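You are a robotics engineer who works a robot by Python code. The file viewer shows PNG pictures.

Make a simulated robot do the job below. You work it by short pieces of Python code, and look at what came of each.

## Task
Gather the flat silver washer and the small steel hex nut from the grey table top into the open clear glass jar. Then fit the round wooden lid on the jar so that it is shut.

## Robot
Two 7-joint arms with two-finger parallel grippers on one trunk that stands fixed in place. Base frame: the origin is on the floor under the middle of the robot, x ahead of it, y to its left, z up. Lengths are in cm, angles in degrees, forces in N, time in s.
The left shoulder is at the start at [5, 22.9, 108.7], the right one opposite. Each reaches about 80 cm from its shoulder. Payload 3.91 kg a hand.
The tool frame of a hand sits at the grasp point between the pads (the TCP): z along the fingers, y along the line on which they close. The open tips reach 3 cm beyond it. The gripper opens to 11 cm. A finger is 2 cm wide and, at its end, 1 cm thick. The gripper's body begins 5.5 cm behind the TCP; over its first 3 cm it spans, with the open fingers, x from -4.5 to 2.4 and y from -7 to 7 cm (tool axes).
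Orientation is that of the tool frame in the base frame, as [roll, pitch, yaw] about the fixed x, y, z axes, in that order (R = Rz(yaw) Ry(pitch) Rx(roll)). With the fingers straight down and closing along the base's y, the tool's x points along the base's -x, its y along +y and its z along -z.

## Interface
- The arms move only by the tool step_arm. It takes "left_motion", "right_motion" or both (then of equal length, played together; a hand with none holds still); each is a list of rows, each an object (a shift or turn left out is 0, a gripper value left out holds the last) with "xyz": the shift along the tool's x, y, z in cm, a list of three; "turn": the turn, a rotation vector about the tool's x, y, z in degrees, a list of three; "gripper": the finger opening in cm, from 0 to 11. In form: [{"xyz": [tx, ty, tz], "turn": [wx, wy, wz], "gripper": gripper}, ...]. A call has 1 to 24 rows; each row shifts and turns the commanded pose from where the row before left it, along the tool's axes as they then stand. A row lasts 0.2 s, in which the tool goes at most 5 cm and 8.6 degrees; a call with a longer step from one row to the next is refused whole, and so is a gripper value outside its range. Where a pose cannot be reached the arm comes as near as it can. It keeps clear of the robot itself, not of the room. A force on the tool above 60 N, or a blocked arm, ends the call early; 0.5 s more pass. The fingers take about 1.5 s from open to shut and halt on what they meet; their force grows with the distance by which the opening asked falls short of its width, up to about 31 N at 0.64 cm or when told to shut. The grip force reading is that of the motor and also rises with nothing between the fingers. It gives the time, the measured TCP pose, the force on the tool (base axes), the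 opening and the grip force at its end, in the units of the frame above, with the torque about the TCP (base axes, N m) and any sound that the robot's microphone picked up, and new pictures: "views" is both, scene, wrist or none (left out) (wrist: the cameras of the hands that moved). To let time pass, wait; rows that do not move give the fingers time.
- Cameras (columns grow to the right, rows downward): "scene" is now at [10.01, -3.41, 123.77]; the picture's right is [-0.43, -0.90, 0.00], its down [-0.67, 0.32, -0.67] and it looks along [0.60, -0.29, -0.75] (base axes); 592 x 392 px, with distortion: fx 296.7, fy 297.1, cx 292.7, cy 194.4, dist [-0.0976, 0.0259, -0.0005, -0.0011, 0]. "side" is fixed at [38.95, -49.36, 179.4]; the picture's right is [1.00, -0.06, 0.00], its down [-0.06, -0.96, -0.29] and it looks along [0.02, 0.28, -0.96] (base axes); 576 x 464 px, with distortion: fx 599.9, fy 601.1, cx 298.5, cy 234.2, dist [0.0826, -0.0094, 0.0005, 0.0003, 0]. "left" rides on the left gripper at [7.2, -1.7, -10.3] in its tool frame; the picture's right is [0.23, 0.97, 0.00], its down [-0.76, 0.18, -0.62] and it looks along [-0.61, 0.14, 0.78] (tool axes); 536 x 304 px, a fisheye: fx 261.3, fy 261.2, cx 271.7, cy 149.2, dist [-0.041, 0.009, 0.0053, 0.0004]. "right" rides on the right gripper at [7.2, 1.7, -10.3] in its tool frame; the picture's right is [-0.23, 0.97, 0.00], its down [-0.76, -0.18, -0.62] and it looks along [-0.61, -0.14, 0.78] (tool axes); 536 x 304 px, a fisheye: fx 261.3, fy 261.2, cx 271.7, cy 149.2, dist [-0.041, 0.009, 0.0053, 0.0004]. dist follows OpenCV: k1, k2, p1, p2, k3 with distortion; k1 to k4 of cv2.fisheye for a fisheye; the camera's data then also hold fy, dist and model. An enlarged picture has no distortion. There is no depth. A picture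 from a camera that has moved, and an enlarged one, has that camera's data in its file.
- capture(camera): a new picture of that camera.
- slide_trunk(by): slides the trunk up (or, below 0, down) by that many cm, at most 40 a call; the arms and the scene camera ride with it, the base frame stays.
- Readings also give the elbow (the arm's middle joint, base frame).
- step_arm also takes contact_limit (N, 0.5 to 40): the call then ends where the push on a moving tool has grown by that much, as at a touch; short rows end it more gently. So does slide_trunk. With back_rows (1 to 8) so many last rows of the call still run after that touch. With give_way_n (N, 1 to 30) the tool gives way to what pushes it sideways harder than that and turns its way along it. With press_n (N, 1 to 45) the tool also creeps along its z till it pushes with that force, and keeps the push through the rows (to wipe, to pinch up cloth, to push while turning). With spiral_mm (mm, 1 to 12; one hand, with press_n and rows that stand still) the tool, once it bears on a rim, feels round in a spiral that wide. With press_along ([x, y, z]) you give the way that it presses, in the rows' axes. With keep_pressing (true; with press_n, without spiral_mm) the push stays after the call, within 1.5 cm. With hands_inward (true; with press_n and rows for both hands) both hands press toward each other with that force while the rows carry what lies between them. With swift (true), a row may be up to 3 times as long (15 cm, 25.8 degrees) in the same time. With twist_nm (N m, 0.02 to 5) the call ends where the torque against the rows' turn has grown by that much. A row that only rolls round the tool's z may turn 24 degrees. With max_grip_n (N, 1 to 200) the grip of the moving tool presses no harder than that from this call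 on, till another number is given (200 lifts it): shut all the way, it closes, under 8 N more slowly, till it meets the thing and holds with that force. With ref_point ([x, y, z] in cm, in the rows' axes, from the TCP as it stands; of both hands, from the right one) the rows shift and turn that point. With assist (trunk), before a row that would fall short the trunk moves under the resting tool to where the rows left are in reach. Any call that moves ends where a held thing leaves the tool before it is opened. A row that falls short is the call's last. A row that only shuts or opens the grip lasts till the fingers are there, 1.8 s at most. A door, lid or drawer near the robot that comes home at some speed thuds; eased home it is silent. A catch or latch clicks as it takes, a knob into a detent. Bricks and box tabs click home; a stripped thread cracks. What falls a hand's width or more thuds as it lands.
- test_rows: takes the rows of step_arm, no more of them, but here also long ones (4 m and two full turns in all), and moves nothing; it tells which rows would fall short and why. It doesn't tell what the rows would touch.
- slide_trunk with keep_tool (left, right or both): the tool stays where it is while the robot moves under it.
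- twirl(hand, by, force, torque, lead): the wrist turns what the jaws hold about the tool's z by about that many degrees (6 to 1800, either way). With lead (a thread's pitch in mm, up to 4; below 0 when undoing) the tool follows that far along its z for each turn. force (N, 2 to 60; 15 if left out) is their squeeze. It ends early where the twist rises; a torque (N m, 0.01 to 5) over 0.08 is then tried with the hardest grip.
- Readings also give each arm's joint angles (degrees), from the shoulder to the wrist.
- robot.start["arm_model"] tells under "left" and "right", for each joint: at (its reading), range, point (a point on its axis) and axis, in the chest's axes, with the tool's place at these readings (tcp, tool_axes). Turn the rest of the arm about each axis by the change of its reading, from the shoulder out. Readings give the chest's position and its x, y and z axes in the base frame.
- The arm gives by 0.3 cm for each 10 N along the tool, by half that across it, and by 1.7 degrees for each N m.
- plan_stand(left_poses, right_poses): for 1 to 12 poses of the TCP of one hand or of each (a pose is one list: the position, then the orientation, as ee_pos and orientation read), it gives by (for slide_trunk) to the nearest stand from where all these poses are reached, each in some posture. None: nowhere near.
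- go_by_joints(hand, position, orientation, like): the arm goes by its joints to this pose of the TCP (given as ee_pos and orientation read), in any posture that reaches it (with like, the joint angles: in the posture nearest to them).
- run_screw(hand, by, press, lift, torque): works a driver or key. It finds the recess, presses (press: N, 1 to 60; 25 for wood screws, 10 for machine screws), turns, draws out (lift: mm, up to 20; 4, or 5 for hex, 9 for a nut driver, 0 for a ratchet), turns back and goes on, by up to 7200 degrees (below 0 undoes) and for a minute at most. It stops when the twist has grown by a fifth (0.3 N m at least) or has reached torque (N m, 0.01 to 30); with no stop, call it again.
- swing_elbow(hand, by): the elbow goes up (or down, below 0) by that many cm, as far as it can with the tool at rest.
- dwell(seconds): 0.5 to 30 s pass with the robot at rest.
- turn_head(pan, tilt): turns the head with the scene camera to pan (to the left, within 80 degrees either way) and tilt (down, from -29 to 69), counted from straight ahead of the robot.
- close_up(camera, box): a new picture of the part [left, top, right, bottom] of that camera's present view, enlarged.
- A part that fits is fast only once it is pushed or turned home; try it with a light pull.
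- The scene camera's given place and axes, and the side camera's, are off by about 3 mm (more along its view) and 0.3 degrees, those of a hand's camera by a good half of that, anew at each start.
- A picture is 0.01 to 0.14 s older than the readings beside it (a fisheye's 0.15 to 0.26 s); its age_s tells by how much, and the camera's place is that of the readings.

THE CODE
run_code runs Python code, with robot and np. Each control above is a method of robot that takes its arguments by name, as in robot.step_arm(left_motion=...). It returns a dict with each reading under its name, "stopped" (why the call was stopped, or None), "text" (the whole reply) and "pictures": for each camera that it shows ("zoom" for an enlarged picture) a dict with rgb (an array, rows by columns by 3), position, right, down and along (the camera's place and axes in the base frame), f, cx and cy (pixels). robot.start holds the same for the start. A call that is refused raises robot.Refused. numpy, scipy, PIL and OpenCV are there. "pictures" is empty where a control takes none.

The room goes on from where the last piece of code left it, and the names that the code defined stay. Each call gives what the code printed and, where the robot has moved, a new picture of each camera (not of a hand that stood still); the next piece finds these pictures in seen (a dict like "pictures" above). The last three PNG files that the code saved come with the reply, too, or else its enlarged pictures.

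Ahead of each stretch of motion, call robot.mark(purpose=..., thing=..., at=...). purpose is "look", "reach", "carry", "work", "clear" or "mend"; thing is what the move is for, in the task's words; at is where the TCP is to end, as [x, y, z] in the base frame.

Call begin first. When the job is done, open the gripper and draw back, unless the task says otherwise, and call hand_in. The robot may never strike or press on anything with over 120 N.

Request:
begin()

```text
The code runs in /workdir/runs/start0.
t: 0.0
left_ee_pos: [41.61, 0.65, 116.45]
left_orientation: [-180.0, 0.0, -180.0]
left_ft_force: [-0.1, -0.1, -0.3]
left_ft_torque: [0.03, -0.01, 0.0]
left_finger_gap: 10.99
left_gripper_force: 0.2
left_joint angles: [114.8, 9.6, -73.1, 76.0, -69.2, 114.9, -105.2]
left_elbow: [32.77, 26.21, 122.41]
right_ee_pos: [31.16, -33.1, 121.47]
right_orientation: [180.0, 0.0, 180.0]
right_ft_force: [0.0, -0.4, -0.2]
right_ft_torque: [0.0, 0.01, 0.01]
right_finger_gap: 11.01
right_gripper_force: 0.1
right_joint angles: [0.0, 128.9, 35.0, 99.6, -42.6, 109.5, -149.0]
right_elbow: [6.56, -46.44, 128.97]
trunk travel left (down, up): [-30.7, 19.6]
chest position: [-0.02, 0.05, 108.72]
chest axes: [[1.0, 0.0, 0.0], [0.0, 1.0, 0.0], [0.0, 0.0, 1.0]]
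head pan, tilt: [-25.7, 48.2]
at 0 s; pictures: scene, right, left, side
```

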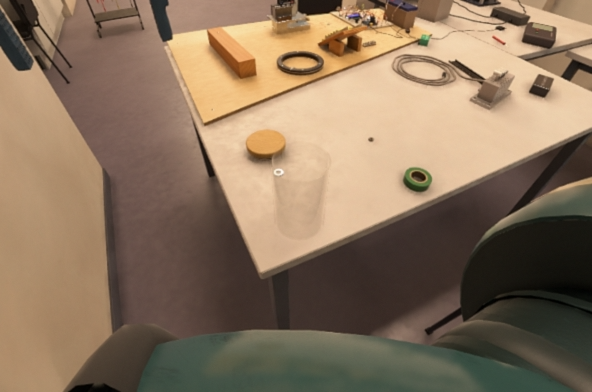

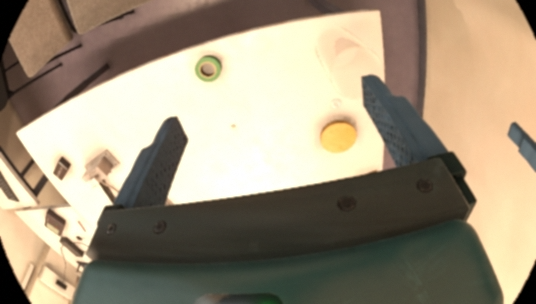

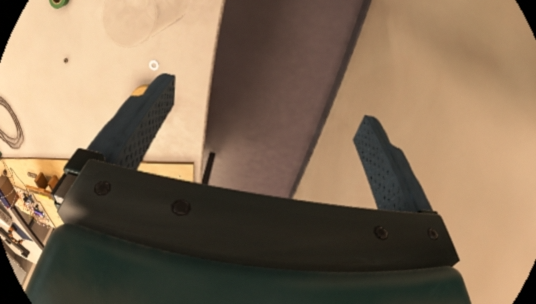

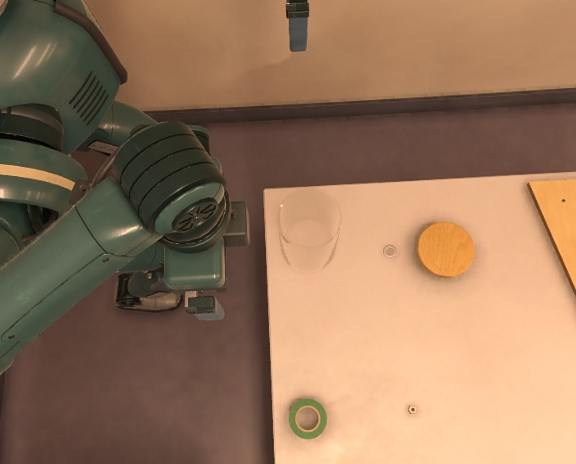

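```python
import cv2, json
from PIL import Image
print(robot.start.keys())
for k,v in robot.start['pictures'].items():
    print(k,{a:b for a,b in v.items() if a!='rgb'})
print(robot.start['arm_model'])
z1=robot.close_up(camera='side',box=[260,170,400,290])
z2=robot.close_up(camera='scene',box=[230,115,370,245])
z3=robot.close_up(camera='side',box=[370,200,490,300])
print(z1['text'])
for z in (z1,z2,z3):
    print({a:b for a,b in z['pictures']['zoom'].items() if a!='rgb'}, z['pictures']['zoom']['rgb'].shape)
```

```text
dict_keys(['stopped', 'text', 't', 'left_ee_pos', 'left_orientation', 'left_ft_force', 'left_ft_torque', 'left_finger_gap', 'left_gripper_force', 'left_joint angles', 'left_elbow', 'right_ee_pos', 'right_orientation', 'right_ft_force', 'right_ft_torque', 'right_finger_gap', 'right_gripper_force', 'right_joint angles', 'right_elbow', 'trunk travel left (down, up)', 'chest position', 'chest axes', 'head pan, tilt', 'pictures', 'arm_model'])
scene {'position': array([ 10.01,  -3.41, 123.77]), 'right': array([-0.434 , -0.9009,  0.    ]), 'down': array([-0.6713,  0.3234, -0.6668]), 'along': array([ 0.6007, -0.2894, -0.7452]), 'f': 296.7, 'cx': 292.7, 'cy': 194.4, 'fy': 297.1, 'dist': array([-0.0976,  0.0259, -0.0005, -0.0011,  0.    ]), 'model': 'radial', 'age_s': 0.023}
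right {'position': array([ 23.92, -31.33, 131.92]), 'right': array([ 2.278e-01,  9.738e-01, -6.000e-04]), 'down': array([ 0.7614, -0.1778,  0.6235]), 'along': array([ 0.6069, -0.1424, -0.7819]), 'f': 261.3, 'cx': 271.7, 'cy': 149.2, 'fy': 261.2, 'dist': array([-0.041 ,  0.009 ,  0.0053,  0.0004]), 'model': 'fisheye', 'age_s': 0.199}
left {'position': array([ 34.41,  -0.95, 126.81]), 'right': array([-2.275e-01,  9.738e-01, -9.000e-04]), 'down': array([0.7615, 0.1784, 0.6231]), 'along': array([ 0.607 ,  0.141 , -0.7821]), 'f': 261.3, 'cx': 271.7, 'cy': 149.2, 'fy': 261.2, 'dist': array([-0.041 ,  0.009 ,  0.0053,  0.0004]), 'model': 'fisheye', 'age_s': 0.185}
side {'position': array([ 38.95, -49.36, 179.4 ]), 'right': array([ 0.9983, -0.0583,  0.    ]), 'down': array([-0.0559, -0.9568, -0.2853]), 'along': array([ 0.0166,  0.2848, -0.9584]), 'f': 599.9, 'cx': 298.5, 'cy': 234.2, 'fy': 601.1, 'dist': array([ 0.0826, -0.0094,  0.0005,  0.0003,  0.    ]), 'model': 'radial', 'age_s': 0.045}
{'left': {'at': [114.82, 9.56, -73.07, 75.99, -69.22, 114.91, -105.18], 'range': [[-66.0, 170.0], [-23.0, 147.0], [-147.0, 147.0], [2.0, 144.0], [-164.0, 164.0], [-115.0, 115.0], [-172.0, 172.0]], 'point': [[5.0, 16.46, 0.0], [5.0, 22.9, 0.0], [13.32, 24.44, 3.85], [32.79, 26.16, 13.5], [36.8, 18.54, 18.18], [41.65, 0.68, 26.78], [41.65, 0.68, 21.28]], 'axis': [[0.0, -1.0, 0.0], [-0.4198, 0.0, 0.9076], [-0.895, -0.166, -0.414], [0.4455, -0.2871, -0.848], [-0.2379, 0.8752, -0.4213], [0.965, 0.2623, -0.0001], [0.0001, 0.0001, 1.0]], 'slides': [False, False, False, False, False, False, False], 'tcp': [41.65, 0.68, 7.78], 'tool_axes': [[-1.0, -0.0004, 0.0001], [-0.0004, 1.0, -0.0001], [-0.0001, -0.0001, -1.0]]}, 'right': {'at': [-0.01, 128.91, 35.0, 99.63, -42.57, 109.55, -149.0], 'range': [[-66.0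, 170.0], [-23.0, 147.0], [-147.0, 147.0], [2.0, 144.0], [-164.0, 164.0], [-115.0, 115.0], [-172.0, 172.0]], 'point': [[5.0, -16.46, 0.0], [5.0, -22.9, 0.0], [5.0, -30.14, 5.84], [6.64, -46.3, 20.36], [14.67, -43.06, 24.96], [31.15, -33.16, 31.79], [31.15, -33.16, 26.29]], 'axis': [[0.0, -1.0, 0.0], [-1.0, 0.0, 0.0002], [0.0002, -0.7781, 0.6281], [-0.5734, 0.5145, 0.6376], [0.8077, 0.4853, 0.3348], [-0.515, 0.8572, 0.0001], [0.0001, 0.0002, -1.0]], 'slides': [False, False, False, False, False, False, False], 'tcp': [31.15, -33.15, 12.79], 'tool_axes': [[-1.0, 0.0, -0.0001], [0.0, 1.0, 0.0002], [0.0001, 0.0002, -1.0]]}}
3.85 times; it has an f, cx and cy of its own
{'position': array([ 38.95, -49.36, 179.4 ]), 'right': array([ 0.9983, -0.0583,  0.    ]), 'down': array([-0.0559, -0.9568, -0.2853]), 'along': array([ 0.0166,  0.2848, -0.9584]), 'f': 2310.2, 'cx': 167.0, 'cy': 246.4, 'age_s': 0.045} (461, 576, 3)
{'position': array([ 10.01,  -3.41, 123.77]), 'right': array([-0.434 , -0.9009,  0.    ]), 'down': array([-0.6713,  0.3234, -0.6668]), 'along': array([ 0.6007, -0.2894, -0.7452]), 'f': 885.6, 'cx': 273.4, 'cy': 239.9, 'age_s': 0.023} (393, 592, 3)
{'position': array([ 38.95, -49.36, 179.4 ]), 'right': array([ 0.9983, -0.0583,  0.    ]), 'down': array([-0.0559, -0.9568, -0.2853]), 'along': array([ 0.0166,  0.2848, -0.9584]), 'f': 2774.6, 'cx': -316.2, 'cy': 157.5, 'age_s': 0.045} (461, 576, 3)
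at 0 s; pictures: 002_zoom.png, 003_zoom.png, 004_zoom.png
```

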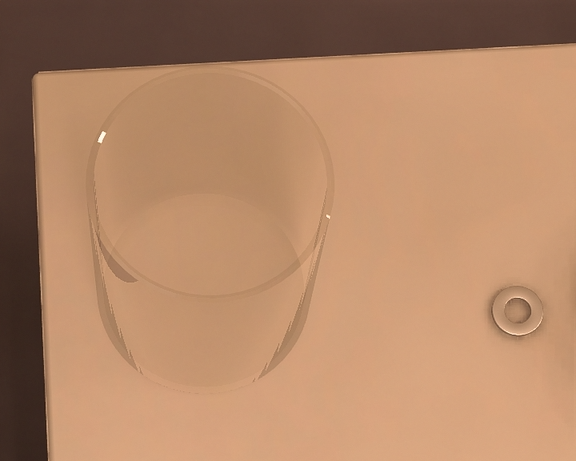

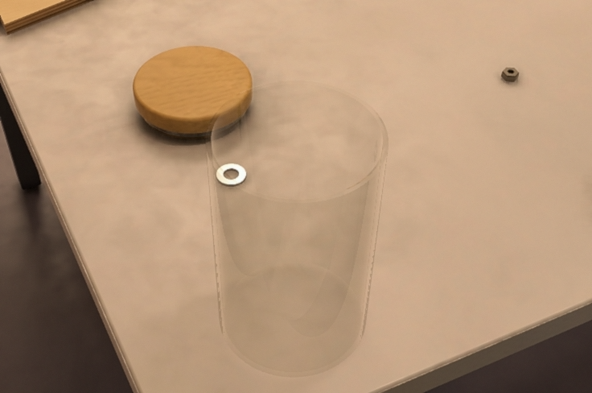

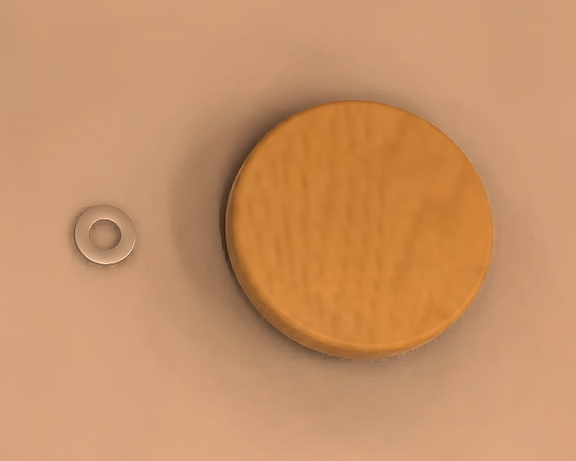

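```python
def ray(p,u,v):
    f=p['f']; fy=p.get('fy',f)
    K=np.array([[f,0,p['cx']],[0,fy,p['cy']],[0,0,1.]])
    pt=np.array([[[u,v]]],float)
    m=p.get('model')
    if m=='fisheye': x,y=cv2.fisheye.undistortPoints(pt,K,np.array(p['dist'],float))[0,0]
    elif m=='radial': x,y=cv2.undistortPoints(pt,K,np.array(p['dist'],float))[0,0]
    else: x,y=(u-p['cx'])/f,(v-p['cy'])/fy
    d=np.array(p['right'])*x+np.array(p['down'])*y+np.array(p['along'])
    return np.array(p['position'],float),d/np.linalg.norm(d)
def proj(p,P):
    P=np.atleast_2d(np.array(P,float))-np.array(p['position'])
    c=np.stack([P@np.array(p['right']),P@np.array(p['down']),P@np.array(p['along'])],1)
    f=p['f']; fy=p.get('fy',f)
    K=np.array([[f,0,p['cx']],[0,fy,p['cy']],[0,0,1.]])
    m=p.get('model')
    if m=='fisheye': r=cv2.fisheye.projectPoints(c[None],np.zeros(3),np.zeros(3),K,np.array(p['dist'],float))[0][0]
    elif m=='radial': r=cv2.projectPoints(c,np.zeros(3),np.zeros(3),K,np.array(p['dist'],float))[0][:,0]
    else: r=np.stack([c[:,0]/c[:,2]*f+p['cx'],c[:,1]/c[:,2]*fy+p['cy']],1)
    return r
def onz(p,u,v,z):
    o,d=ray(p,u,v); return o+d*(z-o[2])/d[2]
def tri(rs):
    A=np.zeros((3,3));b=np.zeros(3)
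    for o,d in rs:
        M=np.eye(3)-np.outer(d,d);A+=M;b+=M@o
    P=np.linalg.solve(A,b)
    return P,[float(np.linalg.norm(np.cross(P-o,d))) for o,d in rs]
np.set_printoptions(precision=2,suppress=True)
Z1,Z2,Z3=[z['pictures']['zoom'] for z in (z1,z2,z3)]
S=robot.start['pictures']
print('washer',tri([ray(Z1,517.5,310.5),ray(Z2,231,174),ray(Z3,105,234)]))
print('washer',tri([ray(Z1,517.5,310.5),ray(Z2,231,174),ray(S['left'],153.5,65)]))
print('nut',tri([ray(S['side'],412.5,409.5),ray(Z2,510,73),ray(S['left'],66,60)]))
print('corner',tri([ray(Z1,35,74),ray(S['scene'],260,274)]))
a=robot.close_up(camera='side',box=[380,380,445,440])['pictures']['zoom']
b=robot.close_up(camera='scene',box=[240,120,300,180])['pictures']['zoom']
c=robot.close_up(camera='scene',box=[345,120,395,160])['pictures']['zoom']
Z4,Z5,Z6=a,b,c
for z in (a,b,c): print({a:b for a,b in z.items() if a in('f','cx','cy')})
```

```text
washer (array([ 56.96, -22.39,  75.06]), [0.049004713102849345, 0.07707951094010791, 0.028135839968763503])
washer (array([ 57.  , -22.45,  75.21]), [0.09559758515346538, 0.16307880259129665, 0.20342995923743945])
nut (array([ 57.8 , -49.6 ,  75.39]), [0.03751250432965112, 0.039054379369283465, 0.07224893294318117])
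corner (array([34.95, -8.94, 74.26]), [0.1019345743650721, 0.10193457436507469])
{'f': 4684.5, 'cx': -593.1, 'cy': -1125.3}
{'f': 1923.8, 'cx': 444.2, 'cy': 485.4}
{'f': 2832.6, 'cx': -452.3, 'cy': 721.7}
at 0 s; pictures: 005_zoom.png, 006_zoom.png, 007_zoom.png
```

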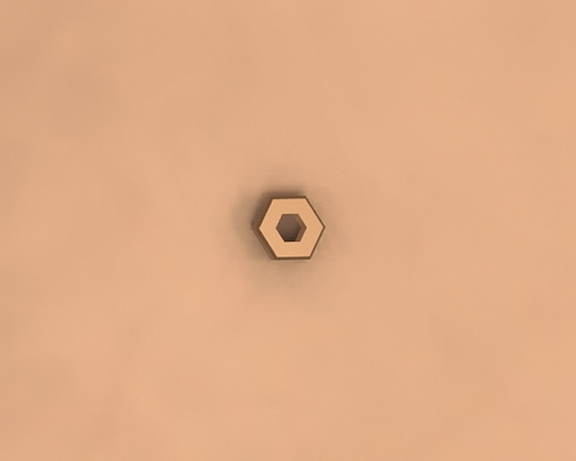

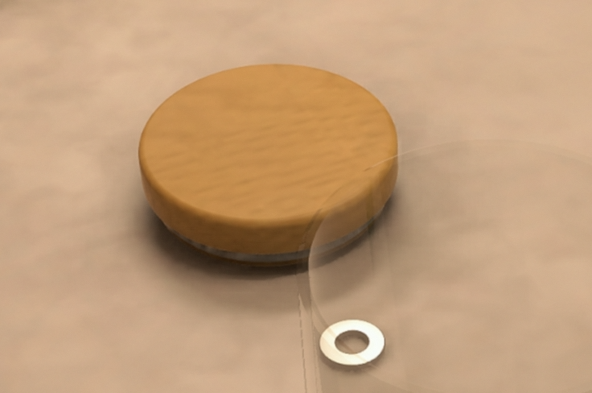

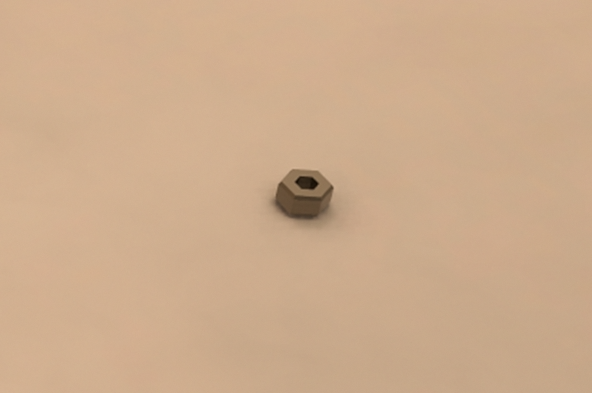

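```python
from scipy.optimize import least_squares
def circ(c,r,n=360):
    t=np.linspace(0,2*np.pi,n,endpoint=False)
    return np.array(c)+r*np.stack([np.cos(t),np.sin(t),0*t],1)
def fitcirc(obs,x0,fixz=None):
    def res(x):
        z=fixz if fixz is not None else x[2]
        out=[]
        for p,pts in obs:
            for u,v in pts:
                P=onz(p,u,v,z); out.append(np.hypot(P[0]-x[0],P[1]-x[1])-x[3])
        return out
    s=least_squares(res,x0); return s.x,np.array(s.fun)
print('rim',fitcirc([(Z1,[(87,180),(335,190),(210,67),(210,299),(101,131),(330,217)]),(Z2,[(207.5,140),(389,140),(298,81),(300,203)])],[42,-18,90,5]))
print('base',fitcirc([(Z1,[(205,394),(140,376),(258,381),(98,310)]),(Z2,[(290,377),(220,333),(364,331)])],[42,-18,75,5],75))
print('lid top',fitcirc([(Z3,[(232,222),(493,230),(355,100),(365,345)]),(Z5,[(139,150),(398,140),(270,64),(265,222)])],[66,-22,78,5]))
print('washer',fitcirc([(Z3,[(74.5,234),(135.5,234),(105,204.5),(105,264)]),(Z5,[(320,342),(384.5,342),(352,320),(352,364.5)])],[57,-22,75,1]))
print('nut top',tri([ray(Z4,291,227.5),ray(Z6,307,182.5)]))
for u,v in [(274,198),(306,198),(323,227),(309,256),(277,257),(259,228)]: print(onz(Z4,u,v,75.6))
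def save(p,name,scale=1,draw=[],contrast=False):
    im=p['rgb'].copy()
    if contrast:
        g=cv2.cvtColor(im,cv2.COLOR_RGB2GRAY).astype(float)
        g=g-cv2.GaussianBlur(g,(0,0),15)
        g=np.clip(128+g*contrast,0,255).astype(np.uint8); im=np.stack([g]*3,2)
    im=cv2.resize(im,None,fx=scale,fy=scale,interpolation=cv2.INTER_CUBIC)
    for P in draw:
        for u,v in proj(p,P):
            if abs(u)<1e4 and abs(v)<1e4: cv2.circle(im,(int(round((u+.5)*scale-.5)),int(round((v+.5)*scale-.5))),1,(255,0,0),-1)
    Image.fromarray(im).save(name)
save(Z1,'a.png',2,contrast=10); save(Z2,'b.png',2,contrast=10)
```

```text
rim (array([ 42.42, -20.54,  91.24,   4.96]), array([ 0.04,  0.01, -0.06, -0.06, -0.02,  0.  ,  0.02,  0.01,  0.03,
        0.03]))
base (array([ 42.46, -20.5 ,  72.72,   5.08]), array([-0.02,  0.13, -0.03,  0.08, -0.12,  0.05, -0.09]))
lid top (array([ 66.37, -23.08,  77.45,   4.91]), array([ 0.06,  0.05, -0.08, -0.06,  0.08,  0.05, -0.04, -0.05]))
washer (array([ 56.97, -22.38,  75.1 ,   1.18]), array([ 0.04, -0.03, -0.03,  0.06,  0.05, -0.06, -0.  , -0.03]))
nut top (array([ 57.78, -49.62,  75.53]), [0.01800439032411561, 0.018004390324116996])
[ 57.49 -48.99  75.6 ]
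[ 58.17 -49.03  75.6 ]
[ 58.47 -49.64  75.6 ]
[ 58.1  -50.21  75.6 ]
[ 57.42 -50.19  75.6 ]
[ 57.1  -49.58  75.6 ]
at 0 s; pictures: a.png, b.png
```

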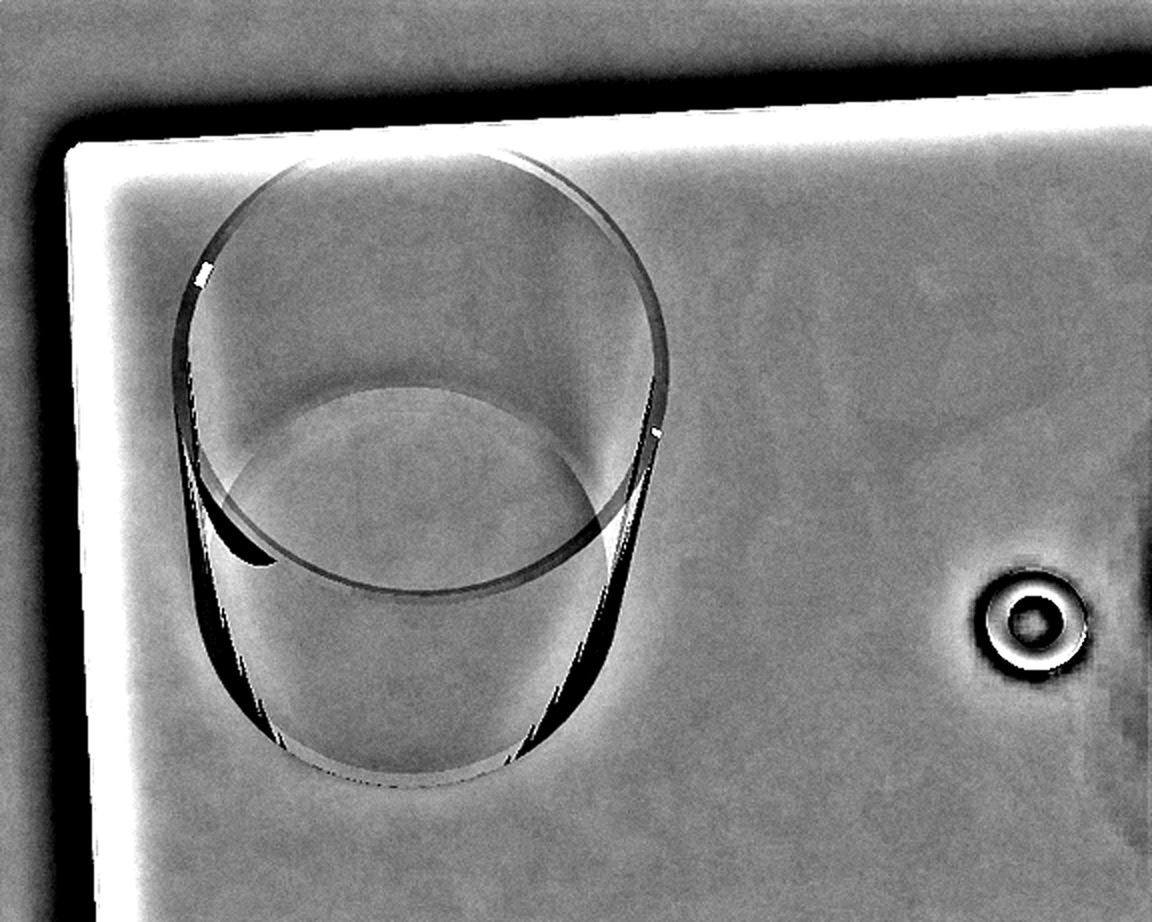

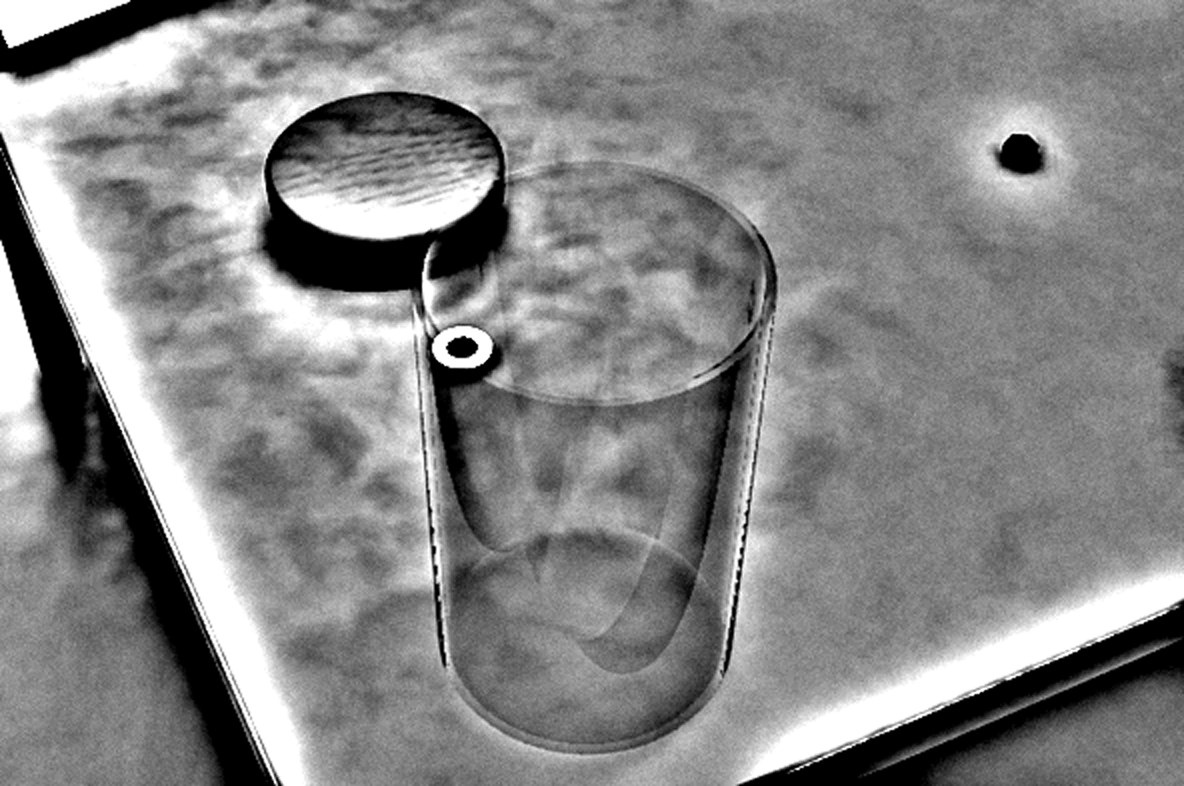

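```python
G1=robot.close_up(camera='side',box=[90,170,270,340])['pictures']['zoom']
G2=robot.close_up(camera='side',box=[260,0,340,64])['pictures']['zoom']
G3=robot.close_up(camera='scene',box=[120,0,200,55])['pictures']['zoom']
```

```text
at 0 s; pictures: 008_zoom.png, 009_zoom.png, 010_zoom.png
```

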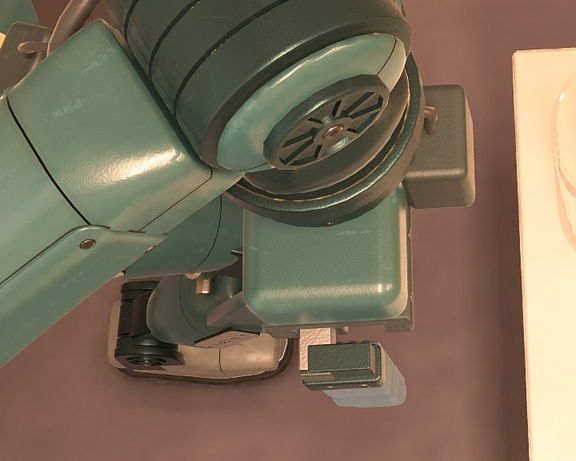

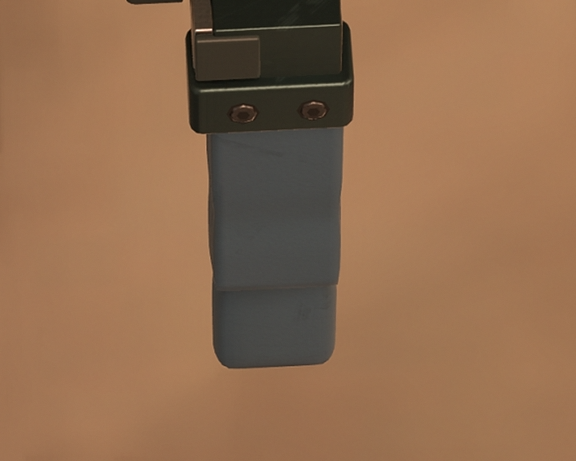

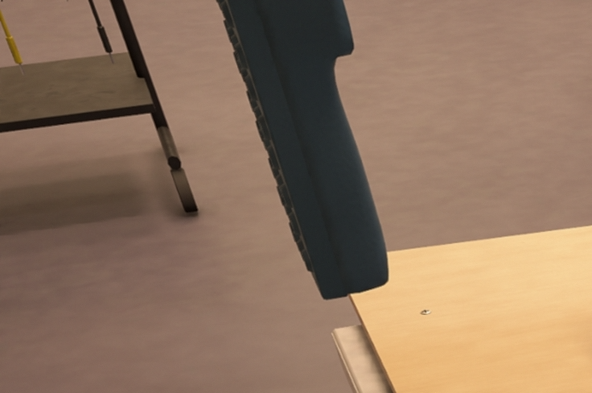

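```python
from scipy.spatial.transform import Rotation as Rot, Slerp
from scipy.interpolate import CubicSpline, PchipInterpolator
last=robot.start
def RofE(e): return Rot.from_euler('xyz',e,degrees=True)
def cur(h='right'): return np.array(last[h+'_ee_pos'],float),RofE(last[h+'_orientation'])
def ori(psi,tilt=0):
    # tilt>0: fingers lean toward the tool's -x
    return RofE([180,0,psi])*Rot.from_rotvec([0,-np.radians(tilt),0])
def rows_from(p0,R0,poses,grips=None):
    rows=[];p,R=p0,R0
    for i,(q,Q) in enumerate(poses):
        r={'xyz':[float(x) for x in R.inv().apply(q-p)],'turn':[float(x) for x in (R.inv()*Q).as_rotvec(degrees=True)]}
        if grips is not None and grips[i] is not None: r['gripper']=float(grips[i])
        rows.append(r);p,R=q,Q
    return rows
def bez(P,t):
    P=[np.array(p,float) for p in P]
    while len(P)>1: P=[a*(1-t)+b*t for a,b in zip(P[:-1],P[1:])]
    return P[0]
def curve(ctrl,R0,R1,n,rwin=(0,1)):
    ts=np.linspace(0,1,400); pts=np.array([bez(ctrl,t) for t in ts])
    s=np.r_[0,np.cumsum(np.linalg.norm(np.diff(pts,axis=0),axis=1))]; s/=max(s[-1],1e-9)
    sl=Slerp([0,1],Rot.concatenate([R0,R1])); out=[]
    for i in range(1,n+1):
        u=i/n; e=0.5-0.5*np.cos(np.pi*u)
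        p=np.array([np.interp(e,s,pts[:,k]) for k in range(3)])
        w=np.clip((e-rwin[0])/(rwin[1]-rwin[0]),0,1)
        out.append((p,sl(w)))
    return out
def show(r,h='right'):
    print('t',r['t'],'stopped',r['stopped'])
    for k in r:
        if k.startswith(h) or k in('chest position','sound','sounds'): print(' ',k,r[k])
def step(rows,**kw):
    global last
    last=robot.step_arm(right_motion=rows,**kw); print(last['text']); return last
for u,v,z in [(330,328,127),(330,312,133),(475,150,128),(345,385,126),(245,280,133),(410,280,133)]: print(onz(G1,u,v,z)-cur()[0])
p0,R0=cur()
for name,p,R in [('washer',[56.97,-22.38,78],ori(117.5)),('nut',[57.78,-49.62,78],ori(117.5)),('nut2',[57.78,-49.62,78],ori(177.5)),('nut tilt',[57.3,-49.62,78],ori(177.5,10)),('lid',[66.4,-23.1,79.3],ori(180)),('lid10',[66.,-23.1,79.3],ori(180,10)),('lid15',[65.8,-23.1,79.3],ori(180,15)),('jar',[42.4,-20.5,87],ori(117.5))]:
    r=robot.test_rows(right_motion=rows_from(p0,R0,[(np.array(p)+[0,0,10],R),(np.array(p),R)]))
    print(name,r['text'])
print(r.keys())
print(robot.plan_stand(right_poses=[[66.4,-23.1,79.3,180,0,180]])['text'])
```

```text
[-0.64 -5.38  5.53]
[ 0.33 -6.16 11.53]
[4.36 0.1  6.53]
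[-0.32 -7.11  4.53]
[-2.12 -5.06 11.53]
[ 2.67 -5.34 11.53]
washer right hand would fall short: row 1, 2 (row 1: joint 1, 2 at its end (1 is at the shoulder); short by 3.9 cm and 5.0 degrees; another posture of the arm reaches the last pose; with assist the robot looks for a place from which the rows are in reach)
nut right hand would fall short: row 1, 2 (row 1: joint 1, 2 at its end (1 is at the shoulder); short by 1.7 cm and 2.0 degrees; another posture of the arm reaches the last pose; with assist the robot looks for a place from which the rows are in reach)
nut2 right hand would fall short: row 1, 2 (row 1: joint 1, 7 at its end (1 is at the shoulder); short by 8.2 cm and 0.0 degrees; another posture of the arm reaches the last pose; with assist the robot looks for a place from which the rows are in reach)
nut tilt right hand would fall short: row 1, 2 (row 1: joint 1, 7 at its end (1 is at the shoulder); short by 4.7 cm and 1.0 degrees; another posture of the arm reaches the last pose; with assist the robot looks for a place from which the rows are in reach)
lid right hand would fall short: row 1, 2 (row 1: joint 1, 2 at its end (1 is at the shoulder); short by 12.6 cm and 0.0 degrees; no clear posture reaches the last pose from here; it does with the tool turned by [21.0, -21.0, 0.0] degrees about the base axes; with assist the robot looks for a place from which the rows are in reach)
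lid10 right hand would fall short: row 1, 2 (row 1: joint 1, 2 at its end (1 is at the shoulder); short by 9.4 cm and 2.0 degrees; another posture of the arm reaches the last pose; with assist the robot looks for a place from which the rows are in reach)
lid15 right hand would fall short: row 1, 2 (row 1: joint 1, 2 at its end (1 is at the shoulder); short by 7.6 cm and 3.0 degrees; another posture of the arm reaches the last pose; with assist the robot looks for a place from which the rows are in reach)
jar every row is in reach
dict_keys(['stopped', 'text', 'every row is in reach', 'pictures'])
by: None
at 0 s; pictures: scene, side
```

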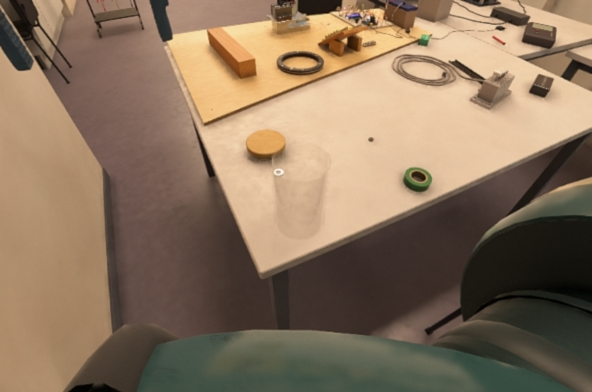

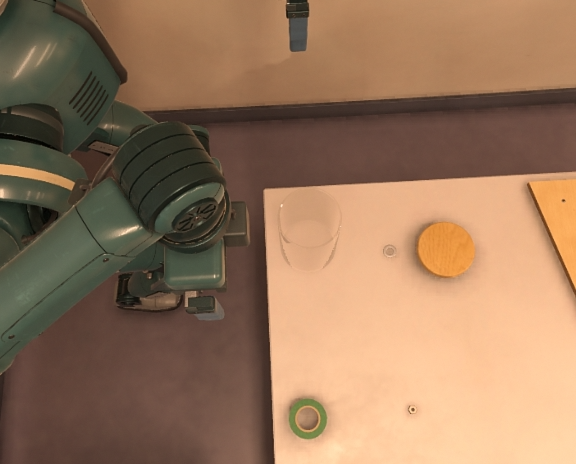

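```python
AM=robot.start['arm_model']['right']
def fk(q,chest=(0,0,108.72)):
    R=np.eye(3);t=np.zeros(3);pts=[]
    for i in range(7):
        p=np.array(AM['point'][i]);a=np.array(AM['axis'][i]);a=a/np.linalg.norm(a)
        pts.append(R@p+t)
        Ri=Rot.from_rotvec(a*np.radians(q[i]-AM['at'][i])).as_matrix()
        t=R@(p-Ri@p)+t;R=R@Ri
    ch=np.array(chest)
    return R@np.array(AM['tcp'])+t+ch,Rot.from_matrix(R@np.array(AM['tool_axes']).T),np.array(pts)+ch
rg=np.array(AM['range'])
def ik(p,R,q0,ez=None):
    def res(q):
        a,b,pts=fk(q)
        r=np.r_[a-p,(b*R.inv()).as_rotvec()*30,(q-q0)*1e-3]
        if ez is not None: r=np.r_[r,(pts[3][2]-ez)*0.1]
        return r
    s=least_squares(res,np.clip(q0,rg[:,0]+.1,rg[:,1]-.1),bounds=(rg[:,0],rg[:,1]))
    return s.x,np.linalg.norm(s.fun[:6]),fk(s.x)[2][3]
rng=np.random.default_rng(0)
for ez in (112,116,119):
  seenq=[]
  for k in range(25):
    q,e,el=ik(np.array([56.97,-22.38,98]),ori(117.5),rng.uniform(rg[:,0],rg[:,1]),ez+4)
    if e<0.05 and not any(np.abs(q-s).max()<8 for s in seenq): seenq.append(q);print(ez,q,el)
```

```text
112 [ 106.62   32.41 -103.71   68.7   104.69  -90.85   97.22] [ 31.21 -37.87 116.05]
112 [ 106.43   32.45 -103.35   68.71  -75.56   91.02  -82.74] [ 31.22 -37.89 115.97]
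116 [ 115.69   29.19 -121.03   68.71  -62.65   82.73  -85.9 ] [ 30.58 -36.52 119.89]
116 [ 115.69   29.2  -121.04   68.71  117.35  -82.73   94.1 ] [ 30.58 -36.52 119.89]
119 [ 122.16   24.69 -134.95   68.71  128.93  -76.41   89.91] [ 30.09 -34.56 122.83]
119 [ 122.56   24.31 -135.9    68.71  -50.21   75.99  -90.45] [ 30.06 -34.39 123.03]
119 [ 124.93  -23.    141.87   68.65 -134.71  -73.75   38.73] [ 29.69 -11.92 124.04]
at 0 s; pictures: none, as the robot has not moved
```

```python
qs=np.array(AM['at'])
qa,e,el=ik(np.array([56.5,-22.6,99]),ori(117.5),np.array([106,32,-103,69,-76,91,-83.]),115);print(qa,e,el)
for u in np.linspace(0,1,11):
    a,b,pts=fk(qs+(qa-qs)*u);print(round(u,1),a,b.apply([0,0,1]),pts[3])
for name,p,R,ez in [('washer',[56.97,-22.38,78],ori(117.5),106),('jar',[42.4,-20.5,87],ori(117.5),110),('nut',[57.78,-49.62,78],ori(117.5),104),('lid',[65.8,-23.1,79.3],ori(180,15),106),('lid',[65.8,-23.1,79.3],ori(165,15),106),('lid',[65.8,-23.1,79.3],ori(150,15),106),('jarlid',[41.8,-20.5,94.5],ori(165,15),114)]:
    print(name,*ik(np.array(p),R,qa,ez))
```

```text
[104.02  33.76 -96.76  69.8  -79.45  95.04 -81.69] 2.846115871892153e-05 [ 31.13 -38.47 115.01]
0.0 [ 31.15 -33.15 121.51] [ 0.  0. -1.] [  6.64 -46.3  129.08]
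0.1 [ 31.23 -39.84 119.82] [ 0.08  0.15 -0.99] [  3.96 -49.54 124.66]
0.2 [ 31.8  -44.82 116.13] [ 0.13  0.3  -0.95] [  3.   -51.95 119.54]
0.3 [ 33.51 -47.4  111.2 ] [ 0.16  0.42 -0.89] [  3.9  -53.42 114.39]
0.4 [ 36.46 -47.31 106.04] [ 0.14  0.52 -0.84] [  6.52 -53.9  109.87]
0.5 [ 40.31 -44.72 101.58] [ 0.09  0.58 -0.81] [ 10.54 -53.39 106.57]
0.6 [ 44.41 -40.27  98.41] [ 0.01  0.59 -0.81] [ 15.41 -51.92 104.9 ]
0.7 [ 48.18 -34.88  96.64] [-0.06  0.54 -0.84] [ 20.51 -49.56 105.06]
0.8 [ 51.34 -29.6   96.17] [-0.1   0.42 -0.9 ] [ 25.18 -46.45 107.  ]
0.9 [ 54.01 -25.32  96.88] [-0.08  0.24 -0.97] [ 28.87 -42.7  110.46]
1.0 [ 56.5 -22.6  99. ] [-0.  0. -1.] [ 31.13 -38.47 115.01]
washer [  85.42   31.06 -105.23   66.27  -86.46   72.32  -82.32] 7.224026800036483e-05 [ 32.42 -37.24 106.  ]
jar [  94.43   50.42 -100.53  111.7   -89.99   82.35  -56.5 ] 0.00020955486462848332 [ 26.23 -45.54 110.  ]
nut [  80.04   39.09 -100.27   26.36  -78.45   75.76 -130.98] 0.0009488442956970634 [ 29.86 -40.91 103.99]
lid [  85.77   23.85 -106.95   50.05  -88.15   59.86 -151.64] 0.00044849998470784694 [ 34.   -33.68 105.99]
lid [  85.85   22.09 -107.36   49.15  -91.41   62.27 -134.56] 0.0003685184735014787 [ 34.32 -32.79 106.  ]
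lid [  85.98   19.45 -108.47   46.34  -92.45   65.19 -119.28] 0.0003448527329365004 [ 34.74 -31.43 106.  ]
jarlid [ 106.16   53.14 -100.1   123.26  -95.31   85.73  -95.05] 0.00019027171979587437 [ 24.47 -46.52 114.  ]
at 0 s; pictures: none, as the robot has not moved
```

```python
robot.mark(purpose='reach',thing='flat silver washer',at=[56.97,-22.38,78.0])
qa,e,el=ik(np.array([56.7,-22.8,100.5]),ori(117.5),qa,117)
last=robot.go_by_joints(hand='right',position=[56.7,-22.8,100.5],orientation=[180,0,117.5],like=[float(x) for x in qa])
print(last['text'])
```

```text
t: 4.3
left_ee_pos: [41.61, 0.66, 116.43]
left_orientation: [-180.0, 0.0, -180.0]
left_ft_force: [0.4, 0.1, -0.5]
left_ft_torque: [-0.02, -0.01, 0.02]
left_finger_gap: 10.99
left_gripper_force: 0.0
left_joint angles: [114.8, 9.5, -73.0, 76.0, -69.3, 114.9, -105.2]
left_elbow: [32.71, 26.3, 122.19]
right_ee_pos: [56.7, -22.84, 100.55]
right_orientation: [-179.9, 0.0, 117.4]
right_ft_force: [-0.9, -0.2, -0.1]
right_ft_torque: [-0.01, 0.03, -0.01]
right_finger_gap: 11.01
right_gripper_force: 0.0
right_joint angles: [108.3, 32.7, -101.9, 67.8, -75.0, 94.2, -83.3]
right_elbow: [30.79, -37.99, 116.78]
trunk travel left (down, up): [-30.7, 19.6]
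chest position: [-0.03, 0.06, 108.7]
chest axes: [[1.0, 0.0, 0.0001], [0.0, 1.0, -0.0001], [-0.0001, 0.0001, 1.0]]
head pan, tilt: [-25.7, 48.2]
at 4 s; pictures: scene, right, side
```

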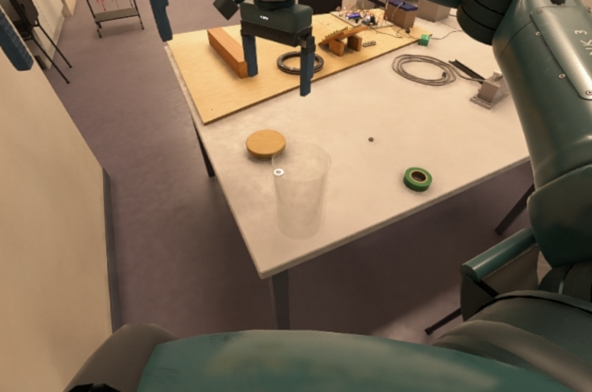

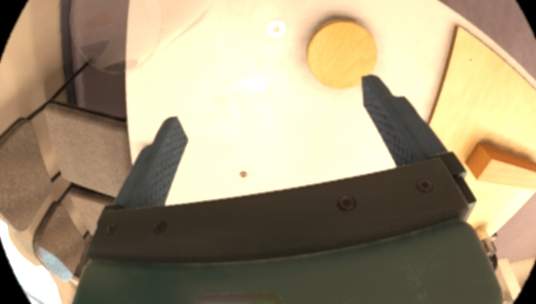

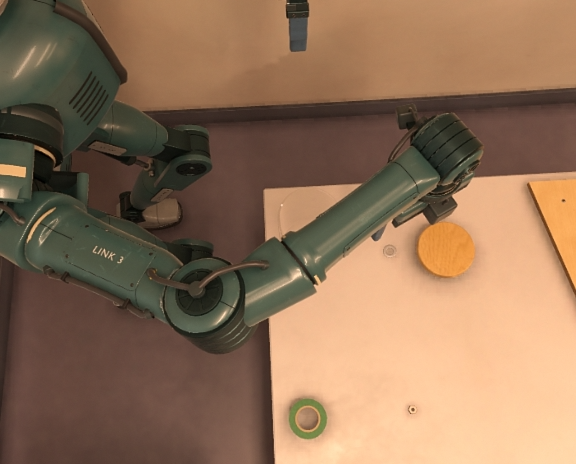

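```python
def fingers(gap=None,h='right'):
    p,R=cur(h); g=(gap if gap is not None else last[h+'_finger_gap'])/2
    P=[[x,s*y,3] for s in(-1,1) for x in(-1,1) for y in(g,g+1)]
    return p+R.apply(P)
W=np.array([56.97,-22.38,75.1]);N=np.array([57.78,-49.62,75.53]);L=np.array([66.37,-23.08,77.45]);J=np.array([42.42,-20.54,91.24])
H1=robot.close_up(camera='right',box=[250,0,400,110])['pictures']['zoom']
A1=robot.close_up(camera='scene',box=[205,0,345,105])['pictures']['zoom']
H2=robot.close_up(camera='right',box=[40,0,200,110])['pictures']['zoom']
H3=robot.close_up(camera='right',box=[210,150,280,195])['pictures']['zoom']
save(H1,'a.png',2,[circ(W,1.18,24),circ(L,4.91,60),fingers()]);save(A1,'b.png',2,[fingers()]);save(H2,'c.png',2,[circ(J,4.96,90)])
print(proj(seen['right'],N))
```

```text
[[243.17 172.55]]
at 4 s; pictures: a.png, b.png, c.png
```

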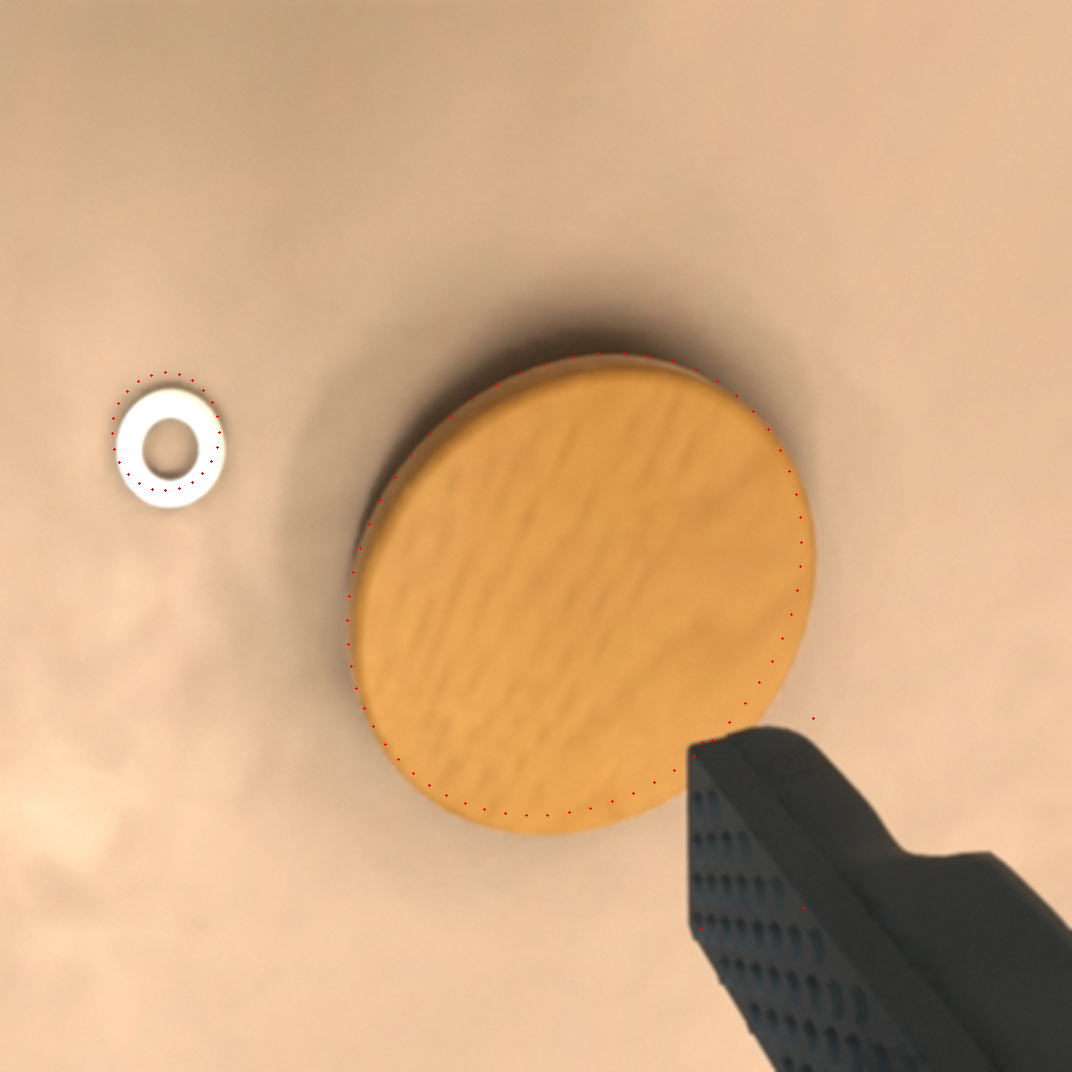

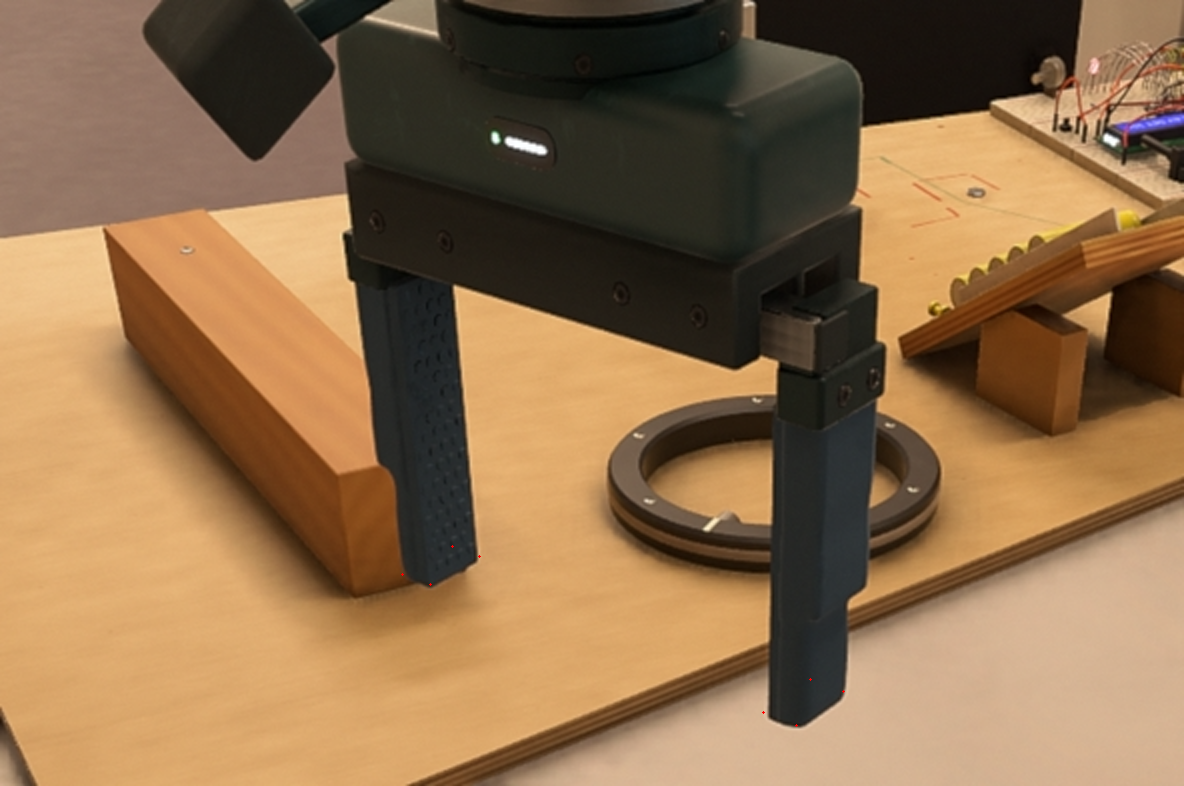

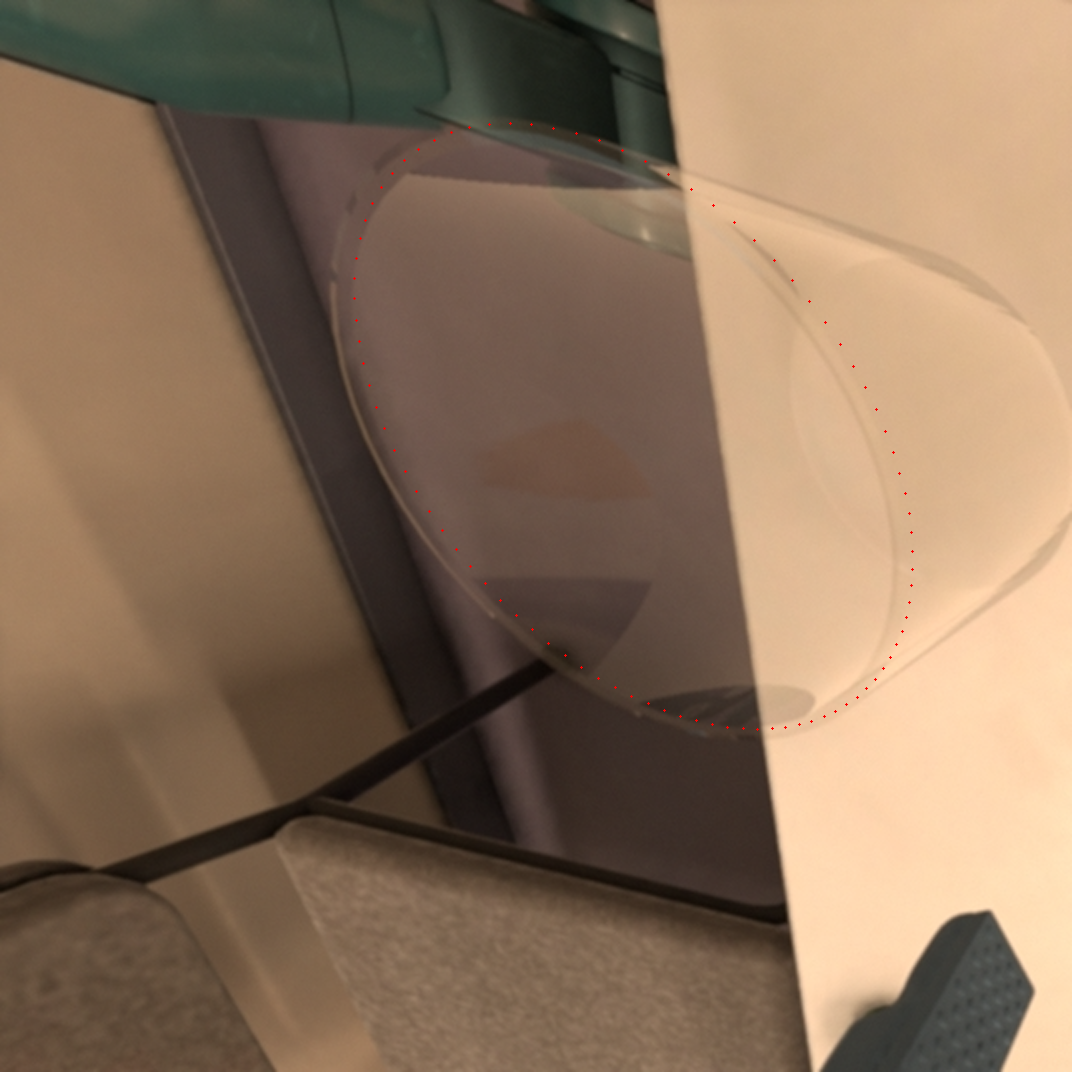

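```python
print(onz(H1,85,223.7,75.1))
p0,R0=cur()
tgt=np.array([57.1,-22.5,79.6]);n=10
poses=curve([p0,tgt],R0,ori(117.5),n)
rows=rows_from(p0,R0,poses,[4.0]+[None]*(n-1))
print(robot.test_rows(right_motion=rows)['text'])
step(rows)
H4=robot.close_up(camera='right',box=[200,30,340,140])['pictures']['zoom']
save(H4,'a.png',2,[circ(W,1.18,24),fingers()])
A2=robot.close_up(camera='scene',box=[240,130,320,190])['pictures']['zoom']
save(A2,'b.png',2,[circ(W,1.18,24),fingers()])
```

```text
[ 57.17 -22.65  75.1 ]
every row is in reach
t: 6.7
left_ee_pos: [41.61, 0.65, 116.44]
left_orientation: [-180.0, 0.0, -180.0]
left_ft_force: [1.5, 0.4, 0.6]
left_ft_torque: [-0.01, 0.0, -0.04]
left_finger_gap: 10.99
left_gripper_force: 0.1
left_joint angles: [114.8, 9.6, -73.0, 76.1, -69.3, 114.9, -105.2]
left_elbow: [33.07, 26.03, 122.29]
right_ee_pos: [57.1, -22.52, 79.58]
right_orientation: [-180.0, -0.1, 117.4]
right_ft_force: [-0.4, 0.5, -0.1]
right_ft_torque: [0.02, 0.02, -0.01]
right_finger_gap: 3.98
right_gripper_force: 0.1
right_joint angles: [88.5, 31.1, -107.7, 67.0, -83.7, 72.5, -82.4]
right_elbow: [32.34, -37.81, 107.31]
right joints allow a turn about the tool's z of: [260.0, -90.0]
trunk travel left (down, up): [-30.7, 19.6]
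chest position: [-0.02, 0.05, 108.75]
chest axes: [[1.0, 0.0, 0.0], [0.0, 1.0, 0.0], [0.0, 0.0, 1.0]]
head pan, tilt: [-25.7, 48.2]
at 7 s; pictures: scene, right, side, a.png, b.png
```

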